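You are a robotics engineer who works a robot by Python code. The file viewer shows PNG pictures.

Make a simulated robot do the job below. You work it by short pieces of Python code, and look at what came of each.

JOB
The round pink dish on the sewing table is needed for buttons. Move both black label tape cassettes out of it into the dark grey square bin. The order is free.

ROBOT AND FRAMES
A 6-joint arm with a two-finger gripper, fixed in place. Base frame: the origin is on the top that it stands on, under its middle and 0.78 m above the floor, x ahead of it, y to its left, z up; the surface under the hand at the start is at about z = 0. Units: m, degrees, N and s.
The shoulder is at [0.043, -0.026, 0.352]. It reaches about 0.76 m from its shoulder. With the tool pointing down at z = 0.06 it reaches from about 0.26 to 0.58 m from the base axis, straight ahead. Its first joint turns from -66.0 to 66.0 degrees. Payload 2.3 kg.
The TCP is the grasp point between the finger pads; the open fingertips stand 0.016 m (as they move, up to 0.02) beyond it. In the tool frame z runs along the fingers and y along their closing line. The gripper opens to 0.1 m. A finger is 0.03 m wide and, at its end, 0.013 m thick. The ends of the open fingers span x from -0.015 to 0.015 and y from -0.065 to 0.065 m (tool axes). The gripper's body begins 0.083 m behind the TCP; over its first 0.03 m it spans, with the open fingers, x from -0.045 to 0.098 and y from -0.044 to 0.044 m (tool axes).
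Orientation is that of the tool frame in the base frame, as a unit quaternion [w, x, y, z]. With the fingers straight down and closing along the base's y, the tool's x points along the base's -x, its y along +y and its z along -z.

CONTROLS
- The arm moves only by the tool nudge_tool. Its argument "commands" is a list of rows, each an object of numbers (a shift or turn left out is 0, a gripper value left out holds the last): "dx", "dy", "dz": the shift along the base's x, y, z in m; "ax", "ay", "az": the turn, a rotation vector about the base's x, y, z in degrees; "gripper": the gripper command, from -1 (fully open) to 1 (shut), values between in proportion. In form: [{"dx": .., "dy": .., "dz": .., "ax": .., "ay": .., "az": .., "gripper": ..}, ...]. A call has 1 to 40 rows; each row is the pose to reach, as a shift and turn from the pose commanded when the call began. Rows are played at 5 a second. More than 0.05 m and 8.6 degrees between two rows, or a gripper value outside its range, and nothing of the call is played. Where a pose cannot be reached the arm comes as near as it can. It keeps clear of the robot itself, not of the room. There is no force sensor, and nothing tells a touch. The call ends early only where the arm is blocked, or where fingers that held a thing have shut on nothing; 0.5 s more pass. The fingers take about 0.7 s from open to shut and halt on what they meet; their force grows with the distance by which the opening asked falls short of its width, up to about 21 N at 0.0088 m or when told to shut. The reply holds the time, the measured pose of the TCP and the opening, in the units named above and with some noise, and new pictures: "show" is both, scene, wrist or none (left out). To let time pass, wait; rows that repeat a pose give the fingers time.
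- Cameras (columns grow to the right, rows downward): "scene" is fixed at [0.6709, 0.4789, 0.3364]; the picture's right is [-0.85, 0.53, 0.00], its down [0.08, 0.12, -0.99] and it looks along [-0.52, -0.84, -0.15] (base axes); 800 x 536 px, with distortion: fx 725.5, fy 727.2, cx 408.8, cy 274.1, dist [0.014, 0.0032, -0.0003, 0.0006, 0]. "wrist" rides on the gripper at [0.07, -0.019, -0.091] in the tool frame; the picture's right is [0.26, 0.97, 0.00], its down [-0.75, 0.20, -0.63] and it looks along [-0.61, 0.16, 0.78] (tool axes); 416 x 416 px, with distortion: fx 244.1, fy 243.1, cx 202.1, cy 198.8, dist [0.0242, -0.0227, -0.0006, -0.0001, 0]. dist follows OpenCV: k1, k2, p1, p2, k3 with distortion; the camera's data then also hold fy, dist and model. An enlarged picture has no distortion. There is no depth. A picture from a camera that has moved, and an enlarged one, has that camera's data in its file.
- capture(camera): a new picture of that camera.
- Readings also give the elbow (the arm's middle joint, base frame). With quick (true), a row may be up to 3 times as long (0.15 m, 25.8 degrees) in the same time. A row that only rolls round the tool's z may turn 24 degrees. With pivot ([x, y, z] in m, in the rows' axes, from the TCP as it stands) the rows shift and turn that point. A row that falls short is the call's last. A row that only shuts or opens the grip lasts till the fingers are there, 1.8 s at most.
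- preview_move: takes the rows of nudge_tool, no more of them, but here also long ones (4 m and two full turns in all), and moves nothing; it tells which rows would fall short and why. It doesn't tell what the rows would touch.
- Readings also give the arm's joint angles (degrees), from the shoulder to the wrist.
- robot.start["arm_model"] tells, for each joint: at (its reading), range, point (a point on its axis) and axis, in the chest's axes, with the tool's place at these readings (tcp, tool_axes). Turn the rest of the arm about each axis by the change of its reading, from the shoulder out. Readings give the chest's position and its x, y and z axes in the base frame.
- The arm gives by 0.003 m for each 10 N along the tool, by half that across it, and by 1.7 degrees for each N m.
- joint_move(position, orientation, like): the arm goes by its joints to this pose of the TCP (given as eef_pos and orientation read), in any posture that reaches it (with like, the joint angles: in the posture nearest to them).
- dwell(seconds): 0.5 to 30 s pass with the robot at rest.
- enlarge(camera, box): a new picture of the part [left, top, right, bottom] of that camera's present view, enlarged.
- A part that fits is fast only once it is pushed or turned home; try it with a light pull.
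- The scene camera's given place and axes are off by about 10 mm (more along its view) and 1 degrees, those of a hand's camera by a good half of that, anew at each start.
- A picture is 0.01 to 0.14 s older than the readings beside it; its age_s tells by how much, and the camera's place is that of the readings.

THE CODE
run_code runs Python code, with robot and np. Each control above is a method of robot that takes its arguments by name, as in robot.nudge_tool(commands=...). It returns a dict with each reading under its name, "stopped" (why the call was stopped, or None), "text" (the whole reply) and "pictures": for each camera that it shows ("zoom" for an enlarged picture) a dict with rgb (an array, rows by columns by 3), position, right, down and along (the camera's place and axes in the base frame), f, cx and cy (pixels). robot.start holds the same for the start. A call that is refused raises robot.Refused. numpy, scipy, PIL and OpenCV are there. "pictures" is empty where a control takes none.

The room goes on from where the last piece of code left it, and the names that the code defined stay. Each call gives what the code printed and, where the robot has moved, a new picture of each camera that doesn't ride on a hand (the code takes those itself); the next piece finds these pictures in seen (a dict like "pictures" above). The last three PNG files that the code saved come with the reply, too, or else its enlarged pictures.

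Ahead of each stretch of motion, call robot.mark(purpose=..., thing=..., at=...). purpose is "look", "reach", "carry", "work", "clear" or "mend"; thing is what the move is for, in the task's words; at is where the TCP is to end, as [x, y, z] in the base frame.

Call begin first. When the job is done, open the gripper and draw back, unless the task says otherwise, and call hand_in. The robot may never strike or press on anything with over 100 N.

Request:
begin()

```text
The code runs in /workdir/runs/start0.
t: 0.0
eef_pos: [0.324, -0.1983, 0.4114]
orientation: [0.0, 0.0, 1.0, 0.0]
finger_gap: 0.0999
joint angles: [31.5, 11.8, 0.0, 87.5, 0.0, 80.7, -31.5]
elbow: [0.1145, -0.0713, 0.6396]
chest position: [0.0013, -0.0015, 0.3528]
chest axes: [[1.0, 0.0004, 0.0], [-0.0004, 1.0, 0.0], [0.0, 0.0, 1.0]]
at 0 s; pictures: scene
```

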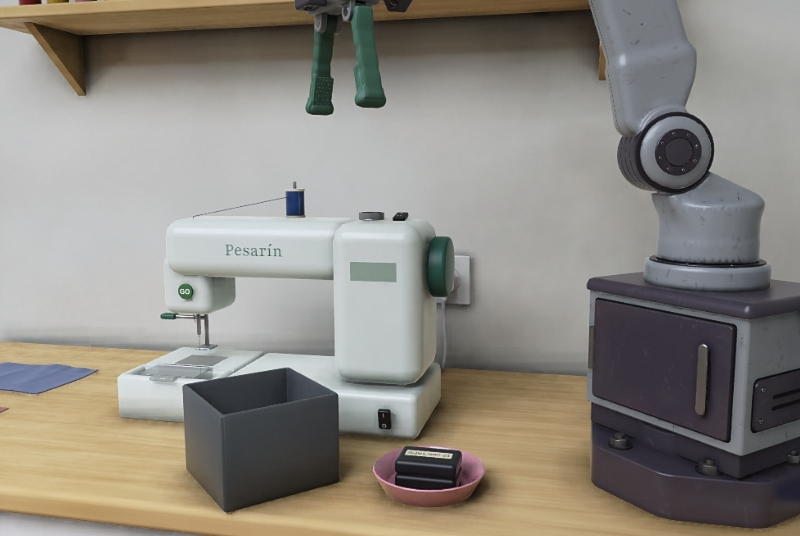

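```python
from PIL import Image
print({k:(v if k!='pictures' else None) for k,v in robot.start.items()})
def save(p,name,s=1):
    im=Image.fromarray(p['rgb'])
    if s!=1: im=im.resize((im.width*s,im.height*s),Image.LANCZOS)
    im.save(name)
def info(p): print({k:v for k,v in p.items() if k!='rgb'})
sc=robot.start['pictures']['scene']; info(sc)
z1=robot.enlarge(camera='scene',box=[360,415,500,525])['pictures']['zoom']; save(z1,'z1.png'); info(z1)
z2=robot.enlarge(camera='scene',box=[165,350,360,525])['pictures']['zoom']; save(z2,'z2.png'); info(z2)
w0=robot.capture(camera='wrist')['pictures']['wrist']; save(w0,'w0.png',2); info(w0)
```

```text
{'stopped': None, 'text': 't: 0.0\neef_pos: [0.324, -0.1983, 0.4114]\norientation: [0.0, 0.0, 1.0, 0.0]\nfinger_gap: 0.0999\njoint angles: [31.5, 11.8, 0.0, 87.5, 0.0, 80.7, -31.5]\nelbow: [0.1145, -0.0713, 0.6396]\nchest position: [0.0013, -0.0015, 0.3528]\nchest axes: [[1.0, 0.0004, 0.0], [-0.0004, 1.0, 0.0], [0.0, 0.0, 1.0]]', 't': 0.0, 'eef_pos': [0.324, -0.1983, 0.4114], 'orientation': [0.0, 0.0, 1.0, 0.0], 'finger_gap': 0.0999, 'joint angles': [31.5, 11.8, 0.0, 87.5, 0.0, 80.7, -31.5], 'elbow': [0.1145, -0.0713, 0.6396], 'chest position': [0.0013, -0.0015, 0.3528], 'chest axes': [[1.0, 0.0004, 0.0], [-0.0004, 1.0, 0.0], [0.0, 0.0, 1.0]], 'pictures': None, 'arm_model': {'at': [31.47, 11.78, 0.0, 87.48, -0.03, 80.69, -31.46], 'range': [[-64.0, 64.0], [-84.0, 118.0], [0.0, 0.0], [2.0, 147.0], [-164.0, 164.0], [-115.0, 115.0], [-172.0, 172.0]], 'point': [[0.0, 0.0, -0.112], [0.0426, -0.0261, 0.0], [0.0582, -0.0356, 0.0872], [0.1161, -0.0711, 0.2854], [0.1852, -0.1133, 0.2987], [0.3243, -0.1985, 0.2721], [0.3243, -0.1985, 0.2091]], 'axis': [[0.0, 0.0, -1.0], [0.522, 0.8529, 0.0], [0.0, 0.0, 0.0], [0.522, 0.8529, 0.0], [0.8418,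 -0.5152, -0.1609], [0.522, 0.853, -0.0005], [0.0006, -0.0009, -1.0]], 'slides': [False, False, False, False, False, False, False], 'tcp': [0.3244, -0.1987, 0.0591], 'tool_axes': [[-1.0, 0.0002, -0.0006], [0.0002, 1.0, -0.0009], [0.0006, -0.0009, -1.0]]}}
{'position': array([0.6709, 0.4789, 0.3364]), 'right': array([-0.8511,  0.525 ,  0.    ]), 'down': array([ 0.0763,  0.1237, -0.9894]), 'along': array([-0.5194, -0.8421, -0.1453]), 'f': 725.5, 'cx': 408.8, 'cy': 274.1, 'fy': 727.2, 'dist': array([ 0.014 ,  0.0032, -0.0003,  0.0006,  0.    ]), 'model': 'radial', 'age_s': 0.054}
{'position': array([0.6709, 0.4789, 0.3364]), 'right': array([-0.8511,  0.525 ,  0.    ]), 'down': array([ 0.0763,  0.1237, -0.9894]), 'along': array([-0.5194, -0.8421, -0.1453]), 'f': 3563.8, 'cx': 295.9, 'cy': -690.3, 'age_s': 0.054}
{'position': array([0.6709, 0.4789, 0.3364]), 'right': array([-0.8511,  0.525 ,  0.    ]), 'down': array([ 0.0763,  0.1237, -0.9894]), 'along': array([-0.5194, -0.8421, -0.1453]), 'f': 2238.2, 'cx': 850.8, 'cy': -233.6, 'age_s': 0.054}
{'position': array([ 0.2542, -0.2171,  0.5025]), 'right': array([-0.2579,  0.9661, -0.0013]), 'down': array([0.7502, 0.2012, 0.6298]), 'along': array([ 0.6088,  0.1614, -0.7768]), 'f': 244.1, 'cx': 202.1, 'cy': 198.8, 'fy': 243.1, 'dist': array([ 0.0242, -0.0227, -0.0006, -0.0001,  0.    ]), 'model': 'radial', 'age_s': 0.028}
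at 0 s; pictures: z1.png, z2.png, w0.png
```

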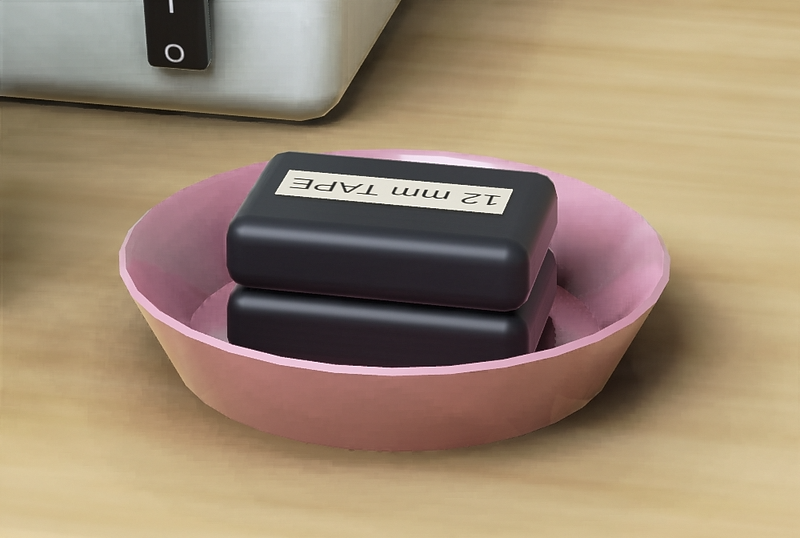

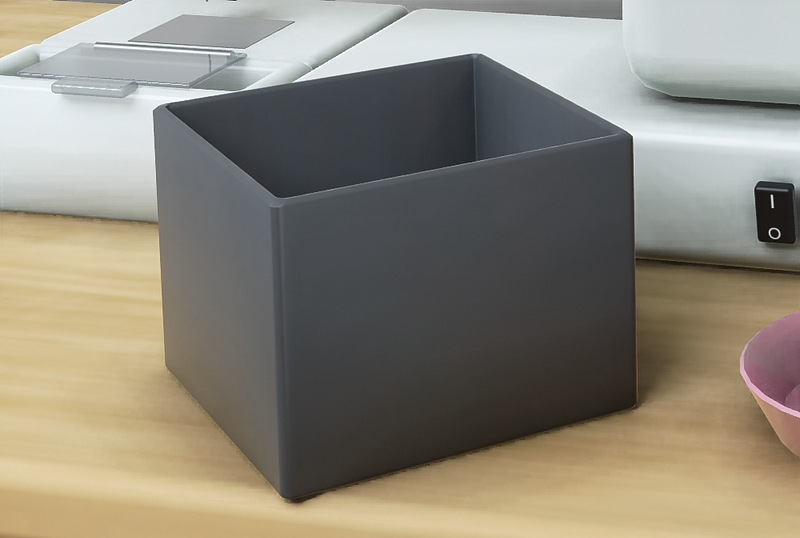

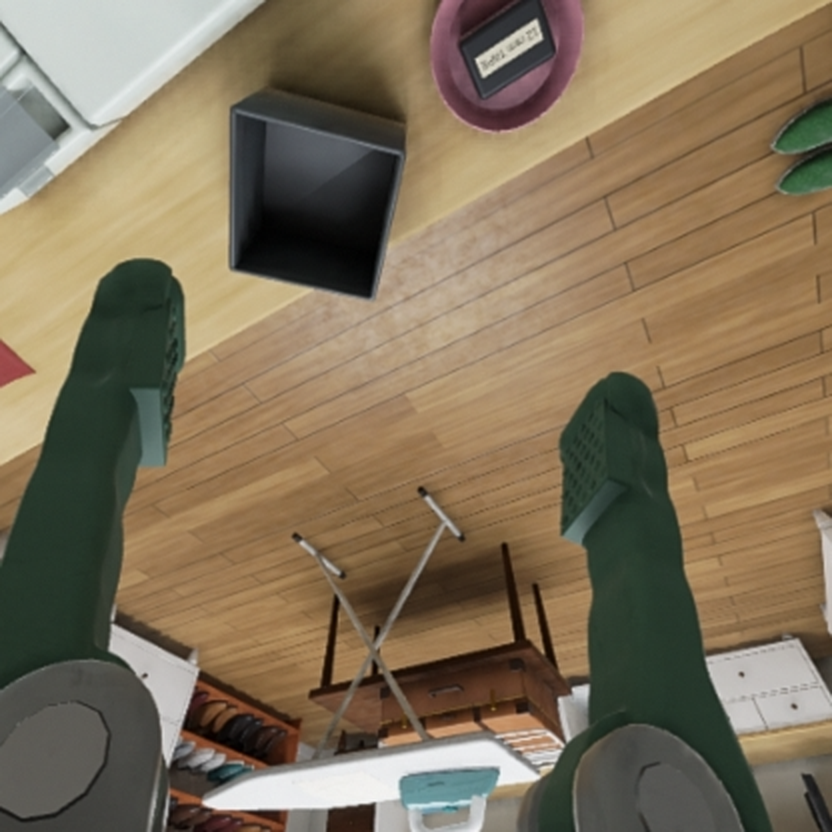

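```python
import cv2
def ray(p,u,v):
    fy=p.get('fy',p['f'])
    if 'dist' in p:
        K=np.array([[p['f'],0,p['cx']],[0,fy,p['cy']],[0,0,1.]])
        x,y=cv2.undistortPoints(np.array([[[u,v]]],float),K,np.array(p['dist'],float))[0,0]
    else: x,y=(u-p['cx'])/p['f'],(v-p['cy'])/fy
    d=np.array(p['right'])*x+np.array(p['down'])*y+np.array(p['along'])
    return np.array(p['position']),d/np.linalg.norm(d)
def onz(p,u,v,z):
    o,d=ray(p,u,v); return o+d*(z-o[2])/d[2]
def tri(*rs):
    A=np.zeros((3,3));b=np.zeros(3)
    for o,d in rs:
        M=np.eye(3)-np.outer(d,d);A+=M;b+=M@o
    x=np.linalg.solve(A,b)
    return x,[float(np.linalg.norm(np.cross(x-o,d))) for o,d in rs]
def proj(p,X):
    r=np.asarray(X,float)-p['position']
    x=r@p['right']/(r@p['along']);y=r@p['down']/(r@p['along'])
    if 'dist' in p:
        k1,k2,p1,p2,k3=p['dist'];r2=x*x+y*y;f=1+k1*r2+k2*r2*r2
        x,y=x*f+2*p1*x*y+p2*(r2+2*x*x),y*f+p1*(r2+2*y*y)+2*p2*x*y
    return np.stack([p['cx']+p['f']*x,p['cy']+p.get('fy',p['f'])*y],-1)
np.set_printoptions(precision=4,suppress=True)
wz1=robot.enlarge(camera='wrist',box=[205,0,305,100])['pictures']['zoom']; save(wz1,'wz1.png'); info(wz1)
wz2=robot.enlarge(camera='wrist',box=[95,30,225,160])['pictures']['zoom']; save(wz2,'wz2.png'); info(wz2)
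print(wz1['rgb'].shape)
```

```text
{'position': array([ 0.2542, -0.2171,  0.5025]), 'right': array([-0.2579,  0.9661, -0.0013]), 'down': array([0.7502, 0.2012, 0.6298]), 'along': array([ 0.6088,  0.1614, -0.7768]), 'f': 1016.0, 'cx': -11.1, 'cy': 826.1, 'age_s': 0.028}
{'position': array([ 0.2542, -0.2171,  0.5025]), 'right': array([-0.2579,  0.9661, -0.0013]), 'down': array([0.7502, 0.2012, 0.6298]), 'along': array([ 0.6088,  0.1614, -0.7768]), 'f': 783.9, 'cx': 342.4, 'cy': 540.3, 'age_s': 0.028}
(416, 416, 3)
at 0 s; pictures: wz1.png, wz2.png
```

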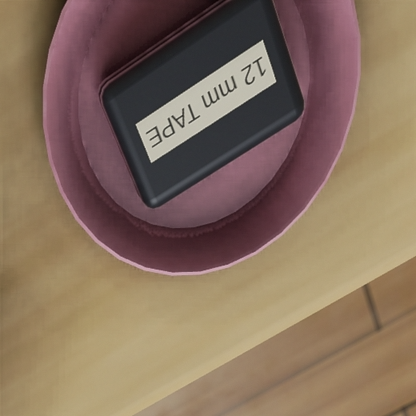

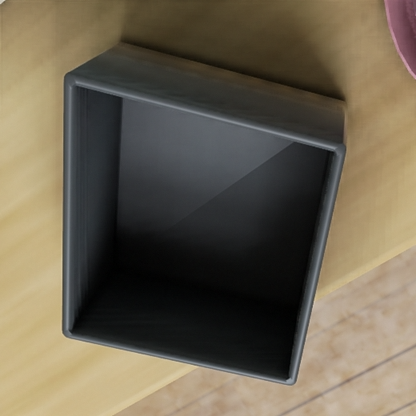

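```python
L=[]
for a,b in [((289,170),(136,124)),((513,189),(263,40)),((503,214),(276,82)),((275,196),(151,163))]:
    x,e=tri(ray(z1,*a),ray(wz1,*b));L.append(x);print('label',x,e)
L=np.array(L);print(L.mean(0))
B=[]
for a,b in [((155,107),(63,335)),((477,54),(66,75)),((632,136),(345,146)),((277,205),(294,384))]:
    x,e=tri(ray(z2,*a),ray(wz2,*b));B.append(x);print('bin',x,e)
B=np.array(B);print(B.mean(0),[np.linalg.norm(B[i]-B[i-1]) for i in range(4)])
print('bin base',[onz(z2,*a,0) for a in [(166,367),(287,500),(637,405)]])
print('bin base tri',tri(ray(z2,637,405),ray(wz2,346,101)))
print('dish base near', onz(z1,395,450,0))
for z in (.025,.03,.035):
    print(z,'rim',[onz(z1,*a,z) for a in [(120,258),(670,260),(395,373),(400,150)]])
    print(z,'rimw',[onz(wz1,*a,z) for a in [(43,110),(170,274),(360,60)]])
zt=L[:,2].mean()
print('cass wrist',[onz(wz1,*a,zt-.003) for a in [(99,88),(149,211),(306,113)]])
print('cass scene',[onz(z1,*a,zt) for a in [(278,152),(553,174),(525,243),(228,220)]])
```

```text
label [ 0.2773 -0.1562  0.0357] [0.003107924754514697, 0.0031079247545146758]
label [ 0.2419 -0.1208  0.0364] [0.0033817671999798447, 0.0033817671999798256]
label [ 0.2518 -0.1108  0.0364] [0.00314220456093606, 0.003142204560936142]
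label [ 0.2873 -0.1461  0.0354] [0.002855866900521877, 0.002855866900521727]
[ 0.2646 -0.1335  0.036 ]
bin [ 0.4731 -0.3194  0.0963] [0.0011799615601612548, 0.0011799615601612002]
bin [ 0.346  -0.3237  0.0962] [0.002125758991380555, 0.002125758991380539]
bin [ 0.3416 -0.1947  0.0975] [0.0022413763574749748, 0.002241376357474714]
bin [ 0.4687 -0.1899  0.0976] [0.0012395117538420016, 0.001239511753842191]
[ 0.4074 -0.2569  0.0969] [np.float64(0.12954086730405207), np.float64(0.12712321280074795), np.float64(0.12909563727326664), np.float64(0.12720845100197153)]
bin base [array([ 0.4756, -0.3151,  0.    ]), array([ 0.4703, -0.19  ,  0.    ]), array([ 0.3434, -0.1953,  0.    ])]
bin base tri (array([ 0.3403, -0.1949, -0.0009]), [0.0029924649300436994, 0.002992464930043691])
dish base near [ 0.2931 -0.095   0.    ]
0.025 rim [array([ 0.3225, -0.1576,  0.025 ]), array([ 0.2231, -0.095 ,  0.025 ]), array([ 0.3031, -0.08  ,  0.025 ]), array([ 0.238 , -0.1771,  0.025 ])]
0.025 rimw [array([ 0.2801, -0.1893,  0.025 ]), array([ 0.3204, -0.1214,  0.025 ]), array([ 0.2347, -0.0788,  0.025 ])]
0.03 rim [array([ 0.3281, -0.1474,  0.03  ]), array([ 0.2302, -0.0858,  0.03  ]), array([ 0.309, -0.071,  0.03 ]), array([ 0.245 , -0.1666,  0.03  ])]
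0.03 rimw [array([ 0.2799, -0.1896,  0.03  ]), array([ 0.3197, -0.1224,  0.03  ]), array([ 0.2349, -0.0803,  0.03  ])]
0.035 rim [array([ 0.3337, -0.1371,  0.035 ]), array([ 0.2374, -0.0766,  0.035 ]), array([ 0.3149, -0.062 ,  0.035 ]), array([ 0.2519, -0.1561,  0.035 ])]
0.035 rimw [array([ 0.2796, -0.1899,  0.035 ]), array([ 0.319 , -0.1234,  0.035 ]), array([ 0.2351, -0.0817,  0.035 ])]
cass wrist [array([ 0.2678, -0.1715,  0.033 ]), array([ 0.3004, -0.1393,  0.033 ]), array([ 0.2549, -0.0932,  0.033 ])]
cass scene [array([ 0.277 , -0.1673,  0.036 ]), array([ 0.2324, -0.1248,  0.036 ]), array([ 0.2593, -0.0975,  0.036 ]), array([ 0.3058, -0.1404,  0.036 ])]
at 0 s; pictures: none, as the robot has not moved
```

```python
g=robot.enlarge(camera='scene',box=[270,0,450,130])['pictures']['zoom']; save(g,'g.png')
print('machine base',[onz(sc,*a,0) for a in [(417,440),(120,418),(441,402)]])
print('robot plate',[onz(sc,*a,0) for a in [(592,485),(665,519),(765,529)]])
print('machine from wrist',[onz(w0,a[0]/2,a[1]/2,0.0) for a in [(262,0),(110,130),(0,212)]])
r=robot.preview_move(commands=[dict(dx=-.06,dy=.065,dz=-.29,az=-45),dict(dx=-.06,dy=.065,dz=-.387,az=-45),dict(dx=-.06,dy=.065,dz=-.26,az=-45),dict(dx=.083,dy=-.059,dz=-.26,az=-45),dict(dx=.083,dy=-.059,dz=-.387,az=-45)])
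print(r['text'])
```

```text
machine base [array([ 0.2069, -0.2539,  0.    ]), array([ 0.5068, -0.5344,  0.    ]), array([ 0.098, -0.361,  0.   ])]
robot plate [array([ 0.1163, -0.0464,  0.    ]), array([0.112 , 0.0448, 0.    ]), array([0.0477, 0.1064, 0.    ])]
machine from wrist [array([ 0.2832, -0.3269,  0.    ]), array([ 0.4127, -0.4534,  0.    ]), array([ 0.52 , -0.569,  0.   ])]
every row is in reach
at 0 s; pictures: scene, g.png
```

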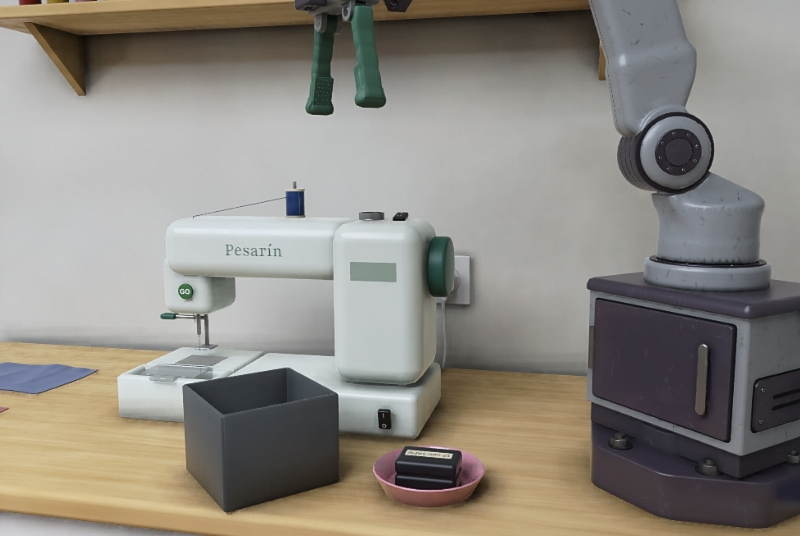

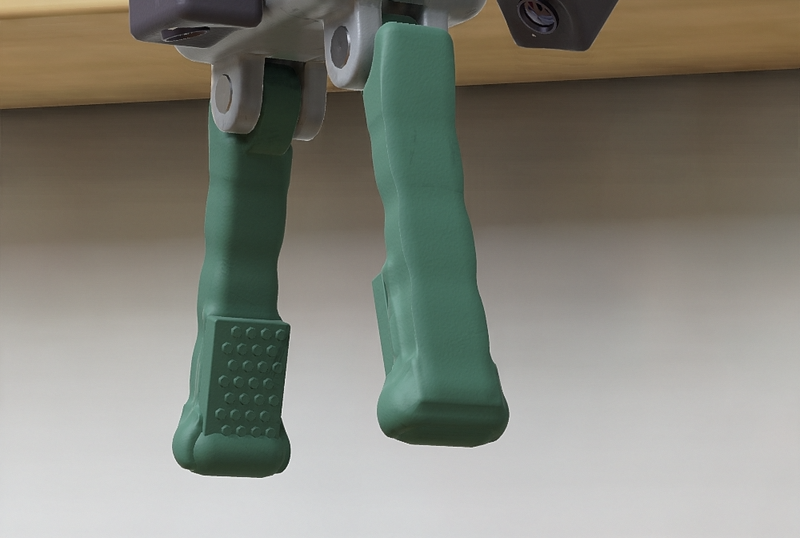

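```python
cmd=dict(p=np.array([0.324,-0.1983,0.4114]),yaw=0.,g=-1.)
def gcmd(w): return float(np.clip(1-w/0.05,-1,1))
def ease(t): return t*t*(3-2*t)
def play(P,Y,G,show='wrist'):
    rows=[dict(dx=float(p[0]-cmd['p'][0]),dy=float(p[1]-cmd['p'][1]),dz=float(p[2]-cmd['p'][2]),az=float(y-cmd['yaw']),gripper=float(g)) for p,y,g in zip(P,Y,G)]
    r=robot.nudge_tool(commands=rows,show=show) if show else robot.nudge_tool(commands=rows)
    cmd.update(p=np.array(P[-1],float),yaw=float(Y[-1]),g=float(G[-1]))
    print(r['stopped'],r['t'],r['eef_pos'],r['orientation'],r['finger_gap'],r['joint angles'])
    return r
def line(p,yaw=None,g=None,n=8,show='wrist'):
    yaw=cmd['yaw'] if yaw is None else yaw; g=cmd['g'] if g is None else g
    s=ease(np.arange(1,n+1)/n)
    return play([cmd['p']+(np.array(p)-cmd['p'])*k for k in s],cmd['yaw']+(yaw-cmd['yaw'])*s,cmd['g']+(g-cmd['g'])*s,show)
robot.mark(purpose='reach',thing='top black label tape cassette',at=[0.264,-0.133,0.04])
r=line([0.264,-0.133,0.095],-45,gcmd(0.066),n=11)
w1=r['pictures']['wrist'];save(w1,'w1.png',2);info(w1)
s1=robot.enlarge(camera='scene',box=[330,310,530,520])['pictures']['zoom'];save(s1,'s1.png');info(s1)
```

```text
None 2.7 [0.2641, -0.1322, 0.0935] [-0.001, 0.383, 0.924, 0.0] 0.0656 [26.7, 43.5, 0.0, 137.1, -1.7, -0.4, 20.0]
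{'position': array([ 0.2017, -0.0978,  0.1849]), 'right': array([0.5007, 0.8656, 0.0003]), 'down': array([ 0.6738, -0.3899,  0.6278]), 'along': array([ 0.5434, -0.3142, -0.7785]), 'f': 244.1, 'cx': 202.1, 'cy': 198.8, 'fy': 243.1, 'dist': array([ 0.0242, -0.0227, -0.0006, -0.0001,  0.    ]), 'model': 'radial', 'age_s': 0.035}
{'position': array([0.6709, 0.4789, 0.3364]), 'right': array([-0.8511,  0.525 ,  0.    ]), 'down': array([ 0.0763,  0.1237, -0.9894]), 'along': array([-0.5194, -0.8421, -0.1453]), 'f': 1864.8, 'cx': 345.5, 'cy': -92.1, 'age_s': 0.028}
at 3 s; pictures: scene, w1.png, s1.png
```

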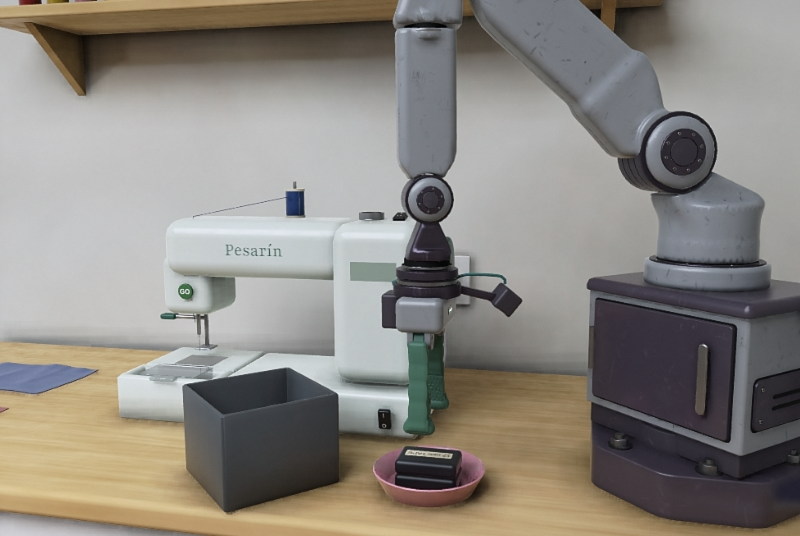

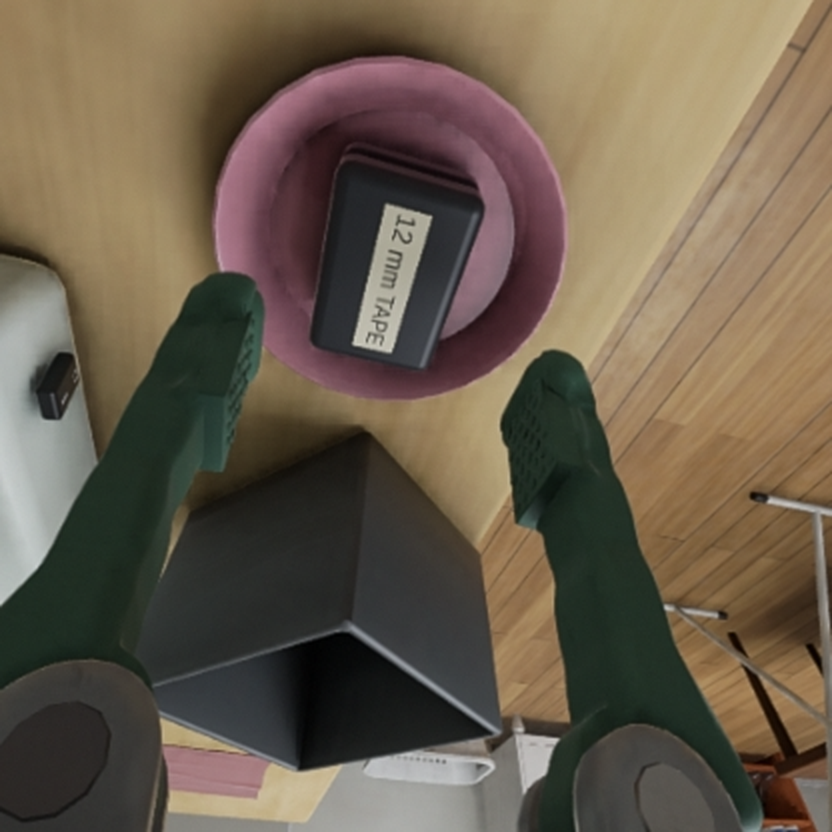

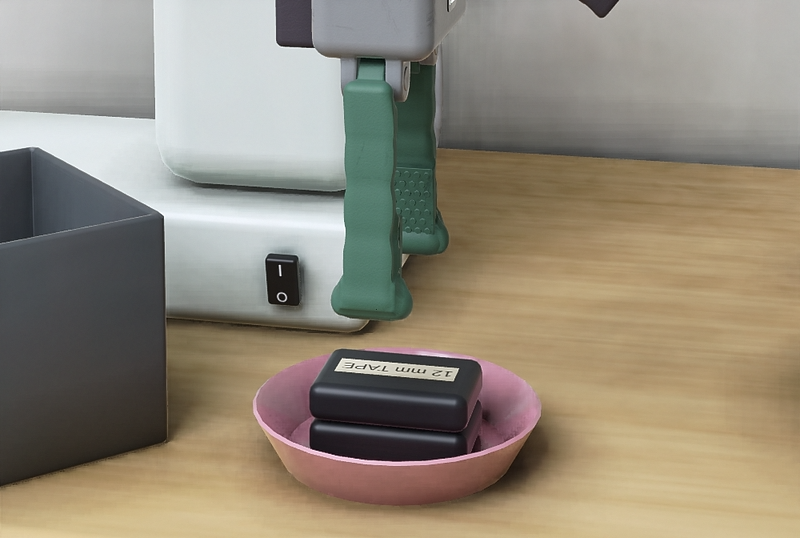

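```python
wz3=robot.enlarge(camera='wrist',box=[135,65,265,195])['pictures']['zoom']; save(wz3,'wz3.png',2); info(wz3)
wz4=robot.enlarge(camera='wrist',box=[80,20,310,250])['pictures']['zoom']; save(wz4,'wz4.png',2)
s2=robot.enlarge(camera='scene',box=[350,380,510,510])['pictures']['zoom'];save(s2,'s2.png');info(s2)
```

```text
{'position': array([ 0.2017, -0.0978,  0.1849]), 'right': array([0.5007, 0.8656, 0.0003]), 'down': array([ 0.6738, -0.3899,  0.6278]), 'along': array([ 0.5434, -0.3142, -0.7785]), 'f': 782.4, 'cx': 214.5, 'cy': 428.0, 'age_s': 0.035}
{'position': array([0.6709, 0.4789, 0.3364]), 'right': array([-0.8511,  0.525 ,  0.    ]), 'down': array([ 0.0763,  0.1237, -0.9894]), 'along': array([-0.5194, -0.8421, -0.1453]), 'f': 3012.6, 'cx': 312.0, 'cy': -438.6, 'age_s': 0.028}
at 3 s; pictures: wz3.png, wz4.png, s2.png
```

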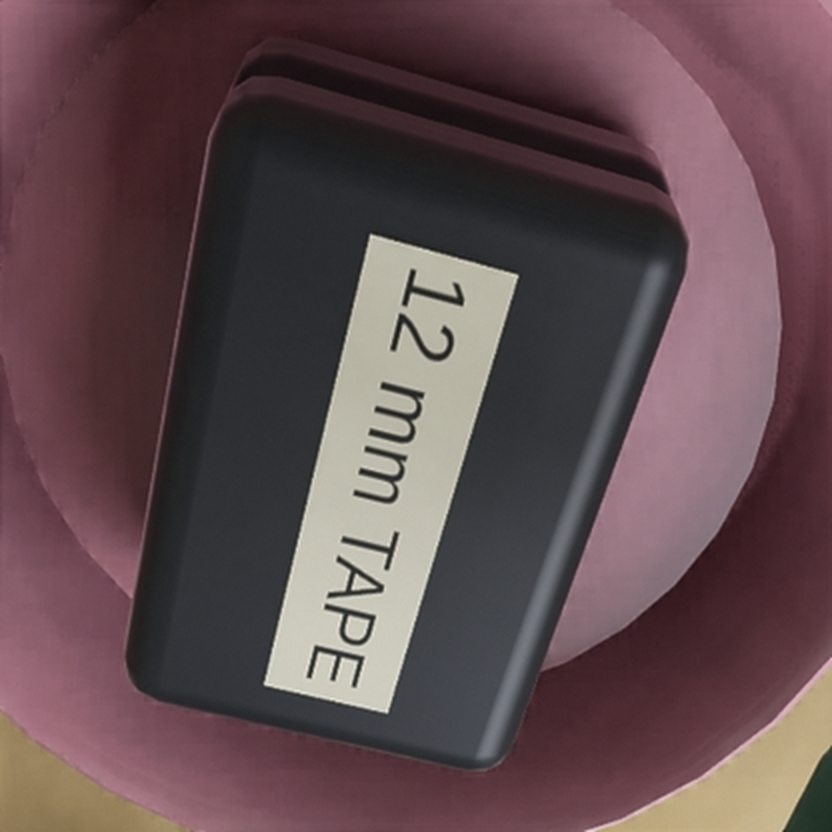

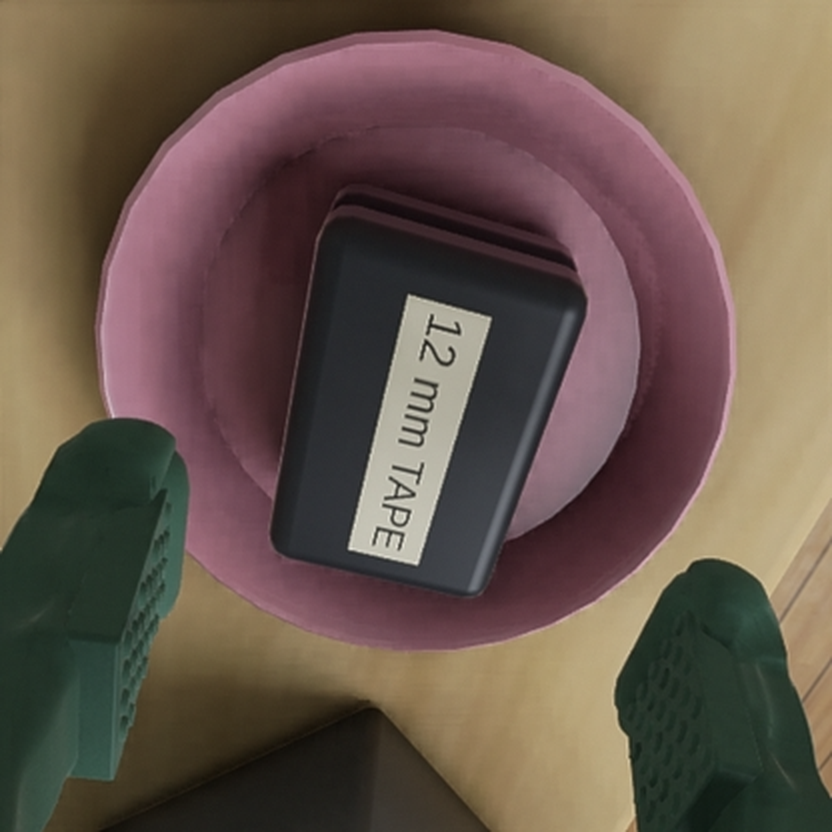

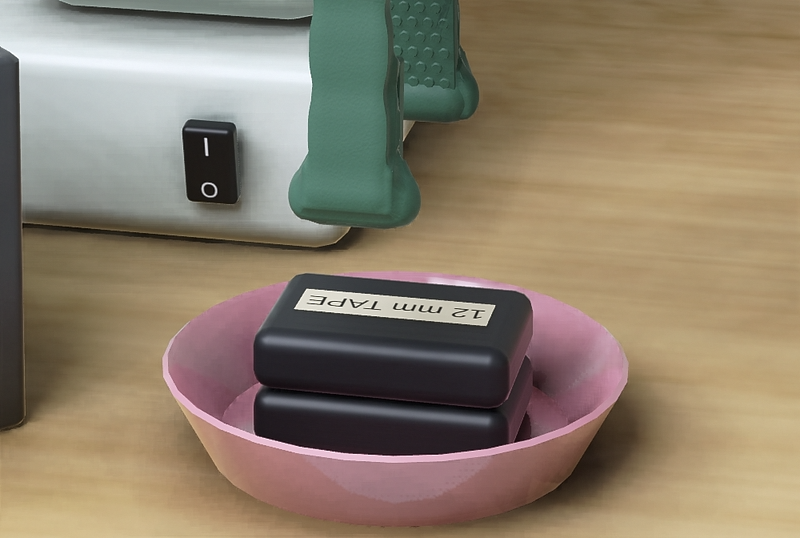

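```python
from scipy.optimize import least_squares
from scipy.spatial.transform import Rotation as Ro
def Rq(q): return Ro.from_quat([q[1],q[2],q[3],q[0]]).as_matrix()
R0=Rq([0,0,1,0]);R1=Rq(r['orientation']);T0=np.array([0.324,-0.1983,0.4114]);T1=np.array(r['eef_pos'])
def corr(p,x,Rt=None):
    q=dict(p)
    if Rt is None: dp=x[0:3];dR=Ro.from_rotvec(x[3:6]).as_matrix()
    else: dp=Rt@x[6:9];dR=Ro.from_rotvec(Rt@x[9:12]).as_matrix()
    q['position']=p['position']+dp
    for k in('right','down','along'):q[k]=dR@p[k]
    return q
h=lambda a:((a[0]+.5)/2-.5,(a[1]+.5)/2-.5)
obs=[]
for i,(a,b,c) in enumerate([((289,170),(136,124),(263,685)),((513,189),(263,40),(370,234)),((503,214),(276,82),(519,274)),((275,196),(151,163),(388,713))]):
    obs+=[(i,z1,None,a,1.5),(i,wz1,R0,b,1.5),(i,wz3,R1,h(c),1.5)]
for i,(a,b,c) in enumerate([((157,106),(65,333),(299,769)),((477,54),(68,77),None),((630,136),(343,147),(346,625)),((277,203),(293,382),(499,733))]):
    obs+=[(4+i,z2,None,a,3),(4+i,wz2,R0,b,2)]
    if c: obs.append((4+i,w1,R1,h(c),1.5))
obs+=[(8,z2,None,(636,406),3),(8,wz2,R0,(345,101),3),(8,wz4,R1,h((372,705)),2)]
def res(x):
    X=x[12:39].reshape(9,3);F=x[39:].reshape(-1,3);o=[]
    for i,p,Rt,uv,s in obs:o+=list((proj(corr(p,x,Rt),X[i])-uv)/s)
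    o+=list(x[0:3]/.008)+list(x[3:6]/.012)+list(x[6:9]/.004)+list(x[9:12]/.007)
    o+=list((X[:4,2]-X[:4,2].mean())/.0003)+list((X[4:8,2]-X[4:8,2].mean())/.0005)+[X[8,2]/.003]
    # finger tips in the scene picture (centre of rounded end)
    for p,T,Rt,yy,zz,uvs in[(g,T0,R0,.058,.010,[(443,420),(232,449)]),(s1,T1,R1,.040,.013,[(372,300),(413,238)])]:
        for sg,uv in zip((1,-1),uvs):o+=list((proj(corr(p,x),T+Rt@np.array([0,sg*yy,zz]))-uv)/np.array([4,7]))
    for f,(p,T,Rt,a,b) in zip(F,[(wz4,T1,R1,(119,641),(708,789)),(wz4,T1,R1,(166,487),(688,610)),(w0,T0,R0,(162,388),(608,478)),(w0,T0,R0,(165,463),(562,535))]):
        o+=list((proj(corr(p,x,Rt),T+Rt@(f*[1,-1,1]))-h(a))/2)+list((proj(corr(p,x,Rt),T+Rt@f)-h(b))/2)
    o+=[(F[2,0]+F[3,0])/.001,(F[2,1]-F[3,1])/.001,(F[2,2]-F[3,2])/.001,(F[0,0]-F[1,0])/.001,(F[0,0]-F[2,0])/.001]
    return np.array(o)
x0=np.r_[np.zeros(12),L.ravel(),B.ravel(),[.34,-.195,0],[.009,.033,-.015,.009,.033,.01,.009,.05,-.015,-.009,.05,-.015]]
S=least_squares(res,x0);cal=S.x
print(S.cost,cal[:12]);X=cal[12:39].reshape(9,3);print(X);print(cal[39:].reshape(-1,3));print(np.round(S.fun,1))
print('label c',X[:4].mean(0),'dir',np.degrees(np.arctan2(*(X[0]+X[3]-X[1]-X[2])[[1,0]])),'bin c',X[4:8].mean(0))
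W=corr(wz4,cal,R1);Z=corr(z1,cal)
def circ(P):
    P=np.array(P)[:,:2];A=np.c_[2*P,np.ones(len(P))];s=np.linalg.lstsq(A,(P**2).sum(1),rcond=None)[0];return s[:2],np.sqrt(s[2]+s[:2]@s[:2])
for z in(.022,.025,.028):
    print(z,circ([onz(W,*h(a),z) for a in[(420,40),(100,330),(734,340),(420,650),(170,145),(640,120),(640,560),(240,598)]]),circ([onz(Z,*a,z) for a in[(120,258),(670,260),(395,374),(400,150),(200,344),(600,335),(190,179),(610,190)]]))
print('floor',circ([onz(W,*h(a),.003) for a in[(420,127),(203,340),(638,360),(590,485),(270,172),(580,195),(250,470)]]))
W3=corr(wz3,cal,R1)
zt=X[:4,2].mean()
for a in[(207,160),(130,640),(685,270),(520,740),(200,715),(440,767)]: print(R1.T@(onz(W3,*h(a),zt-.004)-T1))
```

```text
20.36440660690179 [-0.0044  0.0044  0.0012 -0.0027 -0.0015 -0.0006  0.0031  0.004   0.0029
  0.012  -0.0067 -0.0081]
[[ 0.274  -0.1567  0.0366]
 [ 0.2383 -0.1216  0.0366]
 [ 0.2481 -0.1115  0.0366]
 [ 0.2839 -0.1465  0.0365]
 [ 0.4688 -0.3157  0.0998]
 [ 0.3438 -0.3204  0.0998]
 [ 0.3386 -0.1947  0.0998]
 [ 0.464  -0.1899  0.0998]
 [ 0.3378 -0.1951  0.0005]]
[[ 0.0082  0.0328 -0.0201]
 [ 0.0082  0.0364  0.0122]
 [ 0.0095  0.0436 -0.0204]
 [-0.0096  0.0434 -0.0208]]
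[ 0.1  0.1 -0.3  0.1  0.  -0.1  0.2  0.1 -0.2 -0.   0.   0.  -0.1  0.1
  0.3 -0.2 -0.   0.1 -0.3 -0.5  0.2  0.   0.1 -0.2  0.   0.3  0.2  0.2
 -0.6  0.4 -0.3 -0.   0.2 -0.2 -0.1 -0.3  0.   0.   0.1 -0.2  0.3  0.3
 -0.4  0.2  0.1  0.1  0.  -0.   0.1  0.5 -0.3 -0.3 -0.5  0.6  0.1 -0.2
 -0.1 -0.   0.8  1.   0.7  1.7 -1.  -1.2  0.1  0.1  0.1 -0.3 -0.   0.
 -0.1  0.   0.2  0.3 -0.6 -0.1  0.3  0.1  0.6 -0.1  0.3  0.5  2.8  2.
 -3.1  0.  -0.2 -0.1  0.3 -1.  -0.1 -1.6  0.5 -0.7 -0.5 -0.8 -0.1 -0.1
  0.2  0.4 -0.  -1.3]
label c [ 0.2611 -0.1341  0.0366] dir -44.477778772990696 bin c [ 0.4038 -0.2552  0.0998]
0.022 (array([ 0.2612, -0.1343]), np.float64(0.059345781133930395)) (array([ 0.2605, -0.1361]), np.float64(0.060461091894058946))
0.025 (array([ 0.2601, -0.1335]), np.float64(0.05823283622721442)) (array([ 0.2644, -0.1302]), np.float64(0.05988630996137698))
0.028 (array([ 0.259 , -0.1327]), np.float64(0.05711989132049918)) (array([ 0.2682, -0.1243]), np.float64(0.05931152802869357))
floor (array([ 0.2616, -0.1341]), np.float64(0.04526927477849195))
[ 0.0267 -0.0264  0.061 ]
[-0.0253 -0.0255  0.0609]
[0.0292 0.0188 0.061 ]
[-0.0263  0.0201  0.0609]
[-0.0331 -0.0163  0.0609]
[-0.0326  0.0122  0.0609]
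at 3 s; pictures: none, as the robot has not moved
```

```python
robot.mark(purpose='reach',thing='top black label tape cassette',at=[0.2612,-0.1341,0.037])
r=line([0.2613,-0.1345,0.038],-44.5,gcmd(0.058),n=5,show=None)
print(r['text'])
if r['stopped'] is None and abs(r['eef_pos'][2]-0.037)<0.003:
    r=play([cmd['p']],[cmd['yaw']],[1.0])
    w2=r['pictures']['wrist'];save(w2,'w2.png',2)
s3=robot.enlarge(camera='scene',box=[350,390,510,520])['pictures']['zoom'];save(s3,'s3.png')
```

```text
None 4.2 [0.2611, -0.1357, 0.0373] [-0.002, 0.378, 0.926, 0.0] 0.0576 [27.4, 56.5, 0.0, 133.6, -0.2, -9.9, 17.3]
t: 4.2
eef_pos: [0.2611, -0.1357, 0.0373]
orientation: [-0.002, 0.378, 0.926, 0.0]
finger_gap: 0.0576
joint angles: [27.4, 56.5, 0.0, 133.6, -0.2, -9.9, 17.3]
elbow: [0.2791, -0.1438, 0.4919]
joints allow a turn about the tool's z of: [150.0, -190.0]
chest position: [0.0013, -0.0015, 0.3528]
chest axes: [[1.0, 0.0, 0.0], [0.0, 1.0, 0.0], [0.0, 0.0, 1.0]]
None 5.2 [0.2611, -0.1359, 0.0373] [-0.002, 0.378, 0.926, 0.0] 0.0461 [27.5, 56.5, 0.0, 133.6, -0.4, -9.9, 17.4]
at 5 s; pictures: scene, w2.png, s3.png
```

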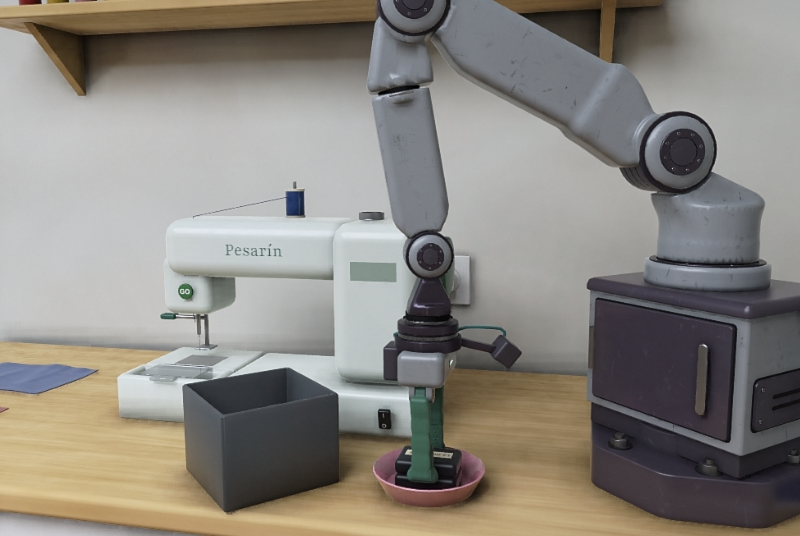

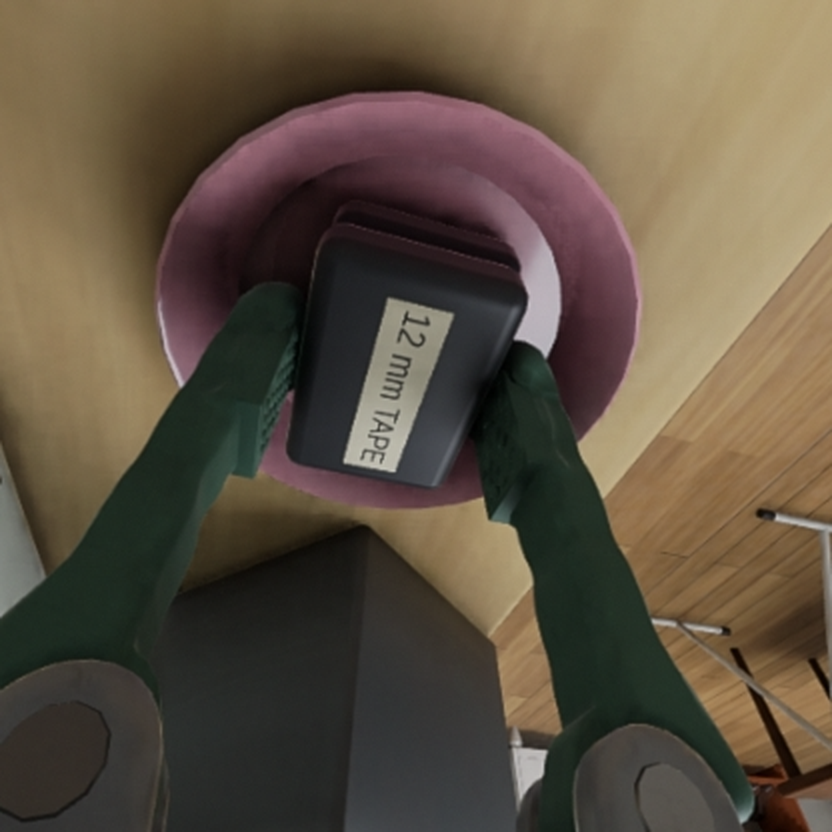

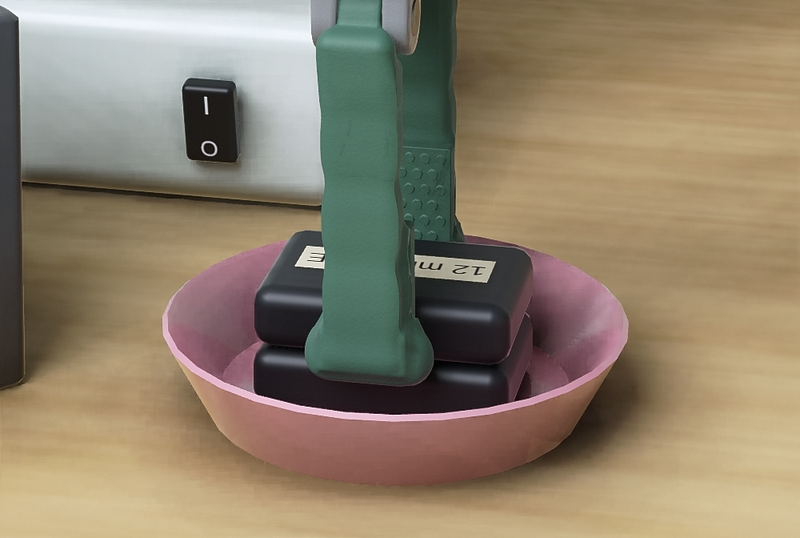

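```python
def path(pts,rad,n):
    # polyline with rounded corners, eased along its length
    pts=[np.array(p,float) for p in pts];D=[pts[0]]
    for a,b,c in zip(pts,pts[1:],pts[2:]):
        ra=min(rad,np.linalg.norm(b-a)*(1 if a is pts[0] else .5));rc=min(rad,np.linalg.norm(c-b)*(1 if c is pts[-1] else .5))
        u=b+(a-b)/np.linalg.norm(a-b)*ra;v=b+(c-b)/np.linalg.norm(c-b)*rc
        D+=[(1-t)**2*u+2*t*(1-t)*b+t*t*v for t in np.linspace(0,1,30)]
    D=np.array(D+[pts[-1]]);s=np.r_[0,np.cumsum(np.linalg.norm(np.diff(D,axis=0),axis=1))]
    q=ease(np.arange(1,n+1)/n)*s[-1]
    return np.stack([np.interp(q,s,D[:,k]) for k in range(3)],1)
p0=cmd['p'].copy()
P=path([p0,[p0[0],p0[1],.158],[.404,-.2552,.158],[.404,-.2552,.13]],.05,14);print(P)
robot.mark(purpose='carry',thing='top black label tape cassette',at=[0.404,-0.2552,0.023])
r=play(P,[cmd['yaw']]*len(P),[1.]*len(P))
r3=r;w3=r['pictures']['wrist'];save(w3,'w3.png',2)
s4=robot.enlarge(camera='scene',box=[150,230,410,530])['pictures']['zoom'];save(s4,'s4.png')
s5=robot.enlarge(camera='scene',box=[360,415,500,525])['pictures']['zoom'];save(s5,'s5.png')
```

```text
[[ 0.2613 -0.1345  0.0424]
 [ 0.2613 -0.1345  0.0547]
 [ 0.2613 -0.1345  0.0737]
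 [ 0.2613 -0.1345  0.0979]
 [ 0.2628 -0.1358  0.126 ]
 [ 0.2759 -0.1468  0.1507]
 [ 0.2995 -0.1668  0.158 ]
 [ 0.3241 -0.1876  0.158 ]
 [ 0.3476 -0.2075  0.158 ]
 [ 0.3691 -0.2257  0.1579]
 [ 0.3874 -0.2412  0.1547]
 [ 0.3998 -0.2517  0.1454]
 [ 0.4037 -0.255   0.1344]
 [ 0.404  -0.2552  0.13  ]]
None 8.4 [0.4036, -0.2568, 0.1289] [-0.002, 0.378, 0.926, 0.0] 0.0461 [32.5, 52.7, 0.0, 87.2, 0.0, 40.4, 12.0]
at 8 s; pictures: scene, w3.png, s4.png, s5.png
```

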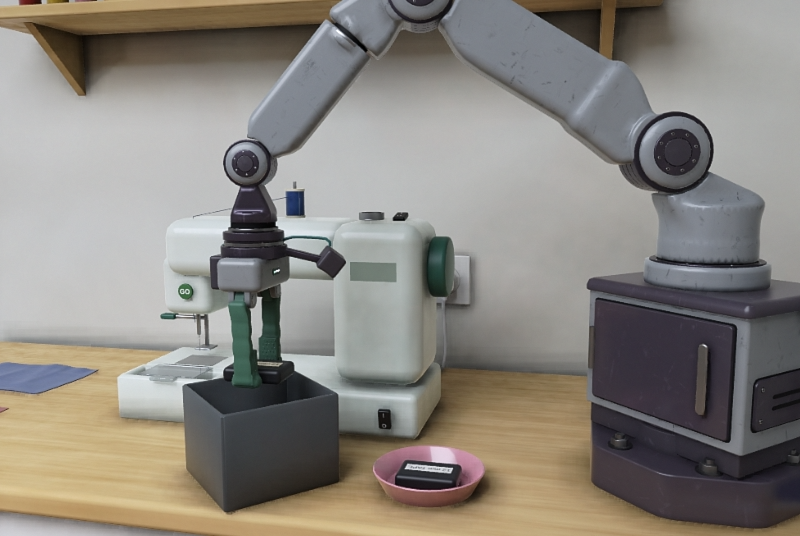

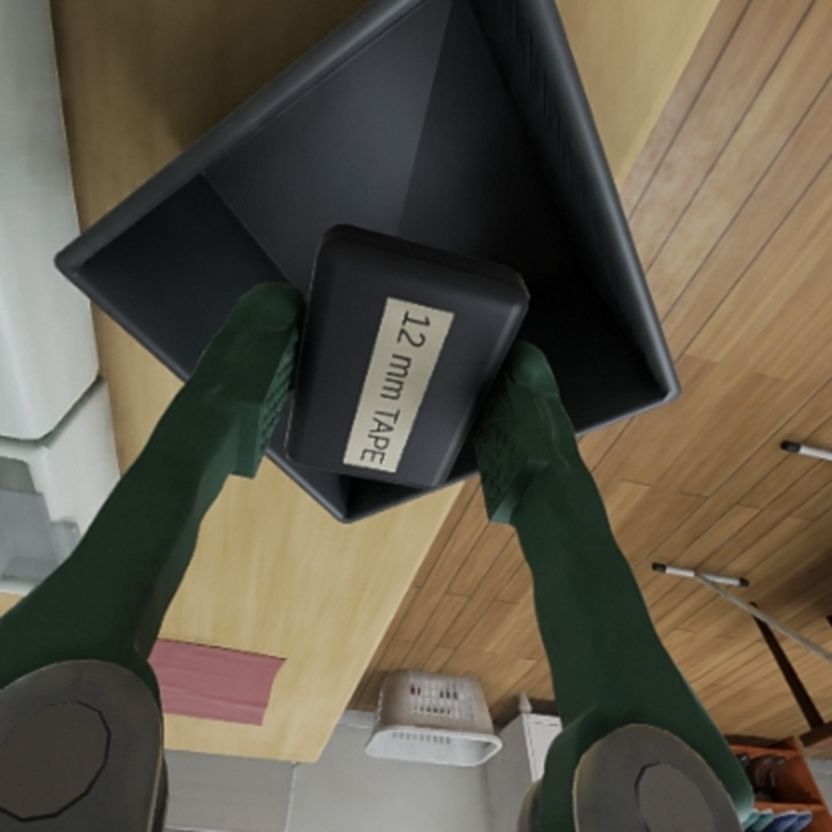

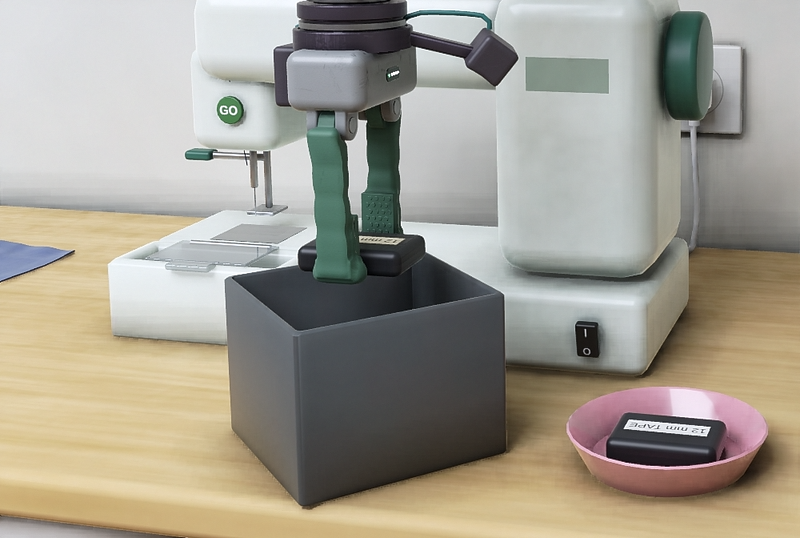

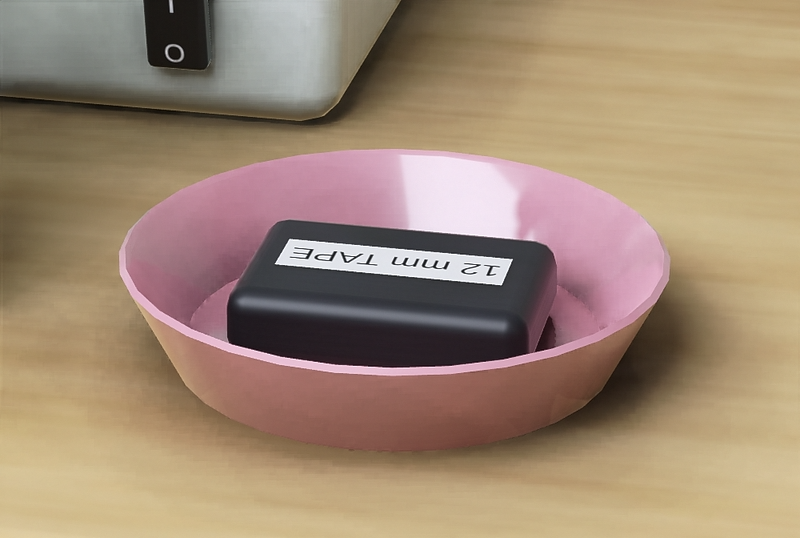

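```python
R3=Rq(r3['orientation']);T3=np.array(r3['eef_pos']);W=corr(w3,cal,R3)
print('rim',[onz(W,*h(a),.0998) for a in[(60,262),(346,519),(677,395)]])
print('rim inner',[onz(W,*h(a),.0998) for a in[(78,266),(346,510),(662,393)]])
for z in(0,.003,.006,.01):print(z,'floor',[onz(W,*h(a),z) for a in[(203,174),(285,278)]])
Z4=corr(s4,cal)
o,d=ray(Z4,495,87)
for yy in(-.01,-.02,-.03):
    ot=R3.T@(o-T3);dt=R3.T@d;print('cam low',ot+dt*(yy-ot[1])/dt[1])
Z5=corr(s5,cal)
for z in(.019,.020,.021):
    l=np.array([onz(Z5,*a,z) for a in[(290,238),(513,258),(503,285),(275,265)]]);print(z,l.mean(0),np.degrees(np.arctan2(*(l[0]+l[3]-l[1]-l[2])[[1,0]])))
im=np.clip((w3['rgb']/255.)**.5*300,0,255).astype(np.uint8);Image.fromarray(im).resize((832,832),Image.LANCZOS).save('w3b.png')
s6=robot.enlarge(camera='scene',box=[205,330,325,410])['pictures']['zoom'];save(s6,'s6.png')
```

```text
rim [array([ 0.3414, -0.3204,  0.0998]), array([ 0.4652, -0.3147,  0.0998]), array([ 0.4614, -0.1908,  0.0998])]
rim inner [array([ 0.3443, -0.3173,  0.0998]), array([ 0.4605, -0.3116,  0.0998]), array([ 0.4584, -0.1946,  0.0998])]
0 floor [array([ 0.3463, -0.3206,  0.    ]), array([ 0.4001, -0.3195,  0.    ])]
0.003 floor [array([ 0.3462, -0.3191,  0.003 ]), array([ 0.3993, -0.3181,  0.003 ])]
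0.006 floor [array([ 0.3461, -0.3177,  0.006 ]), array([ 0.3985, -0.3167,  0.006 ])]
0.01 floor [array([ 0.346 , -0.3158,  0.01  ]), array([ 0.3974, -0.3148,  0.01  ])]
cam low [ 0.085  -0.01   -0.0935]
cam low [ 0.0816 -0.02   -0.0919]
cam low [ 0.0782 -0.03   -0.0903]
0.019 [ 0.2588 -0.1375  0.019 ] -44.380636649712805
0.02 [ 0.26   -0.1355  0.02  ] -44.380636649712784
0.021 [ 0.2613 -0.1336  0.021 ] -44.380636649712926
at 8 s; pictures: w3b.png, s6.png
```

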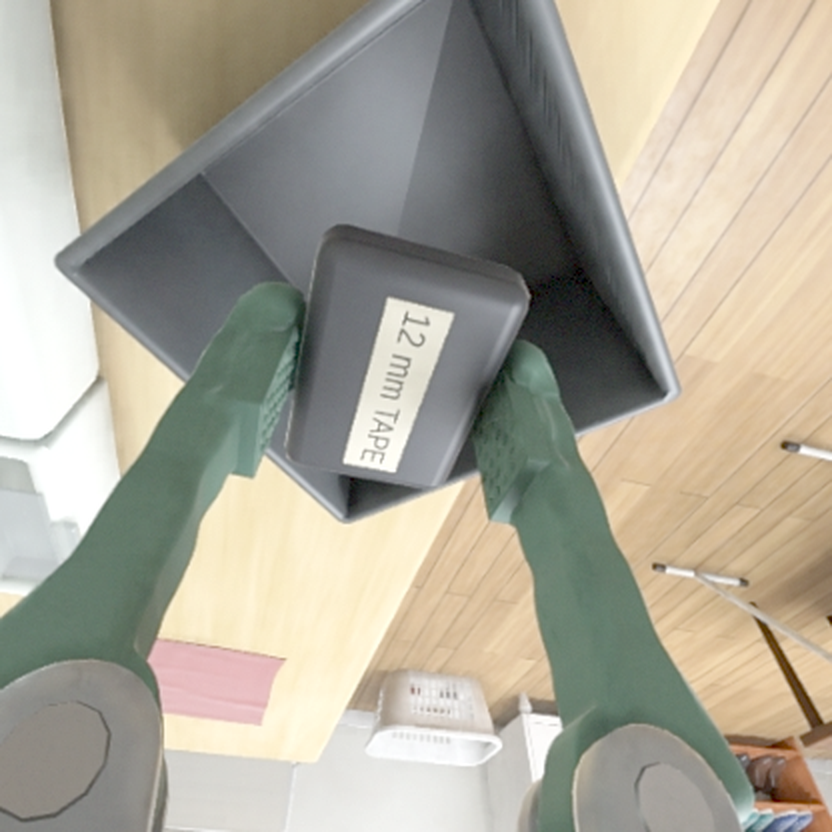

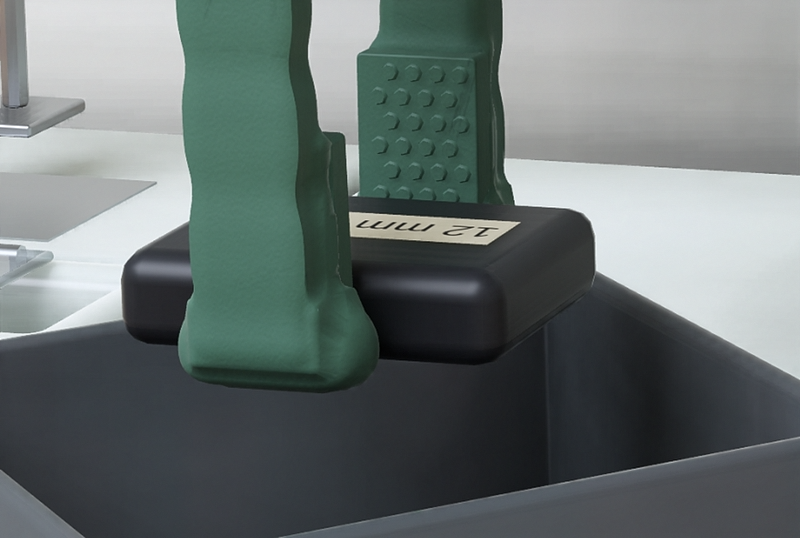

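```python
robot.mark(purpose='carry',thing='top black label tape cassette',at=[0.403,-0.2552,0.025])
r=line([.403,-.2545,.026],n=7,show=None)
if r['stopped'] is None:
    robot.mark(purpose='clear',thing='top black label tape cassette',at=[0.403,-0.2552,0.025])
    r=play([cmd['p']],[cmd['yaw']],[gcmd(.056)])
    w4=r['pictures']['wrist'];save(w4,'w4.png',2);r4=r
```

```text
None 10.2 [0.4041, -0.2551, 0.0262] [-0.002, 0.378, 0.926, 0.0] 0.0461 [32.4, 68.4, 0.0, 82.0, 0.1, 29.8, 12.1]
None 10.8 [0.4039, -0.2552, 0.0258] [-0.002, 0.378, 0.926, 0.0] 0.0556 [32.4, 68.4, 0.0, 82.0, 0.1, 29.7, 12.1]
at 11 s; pictures: scene, w4.png
```

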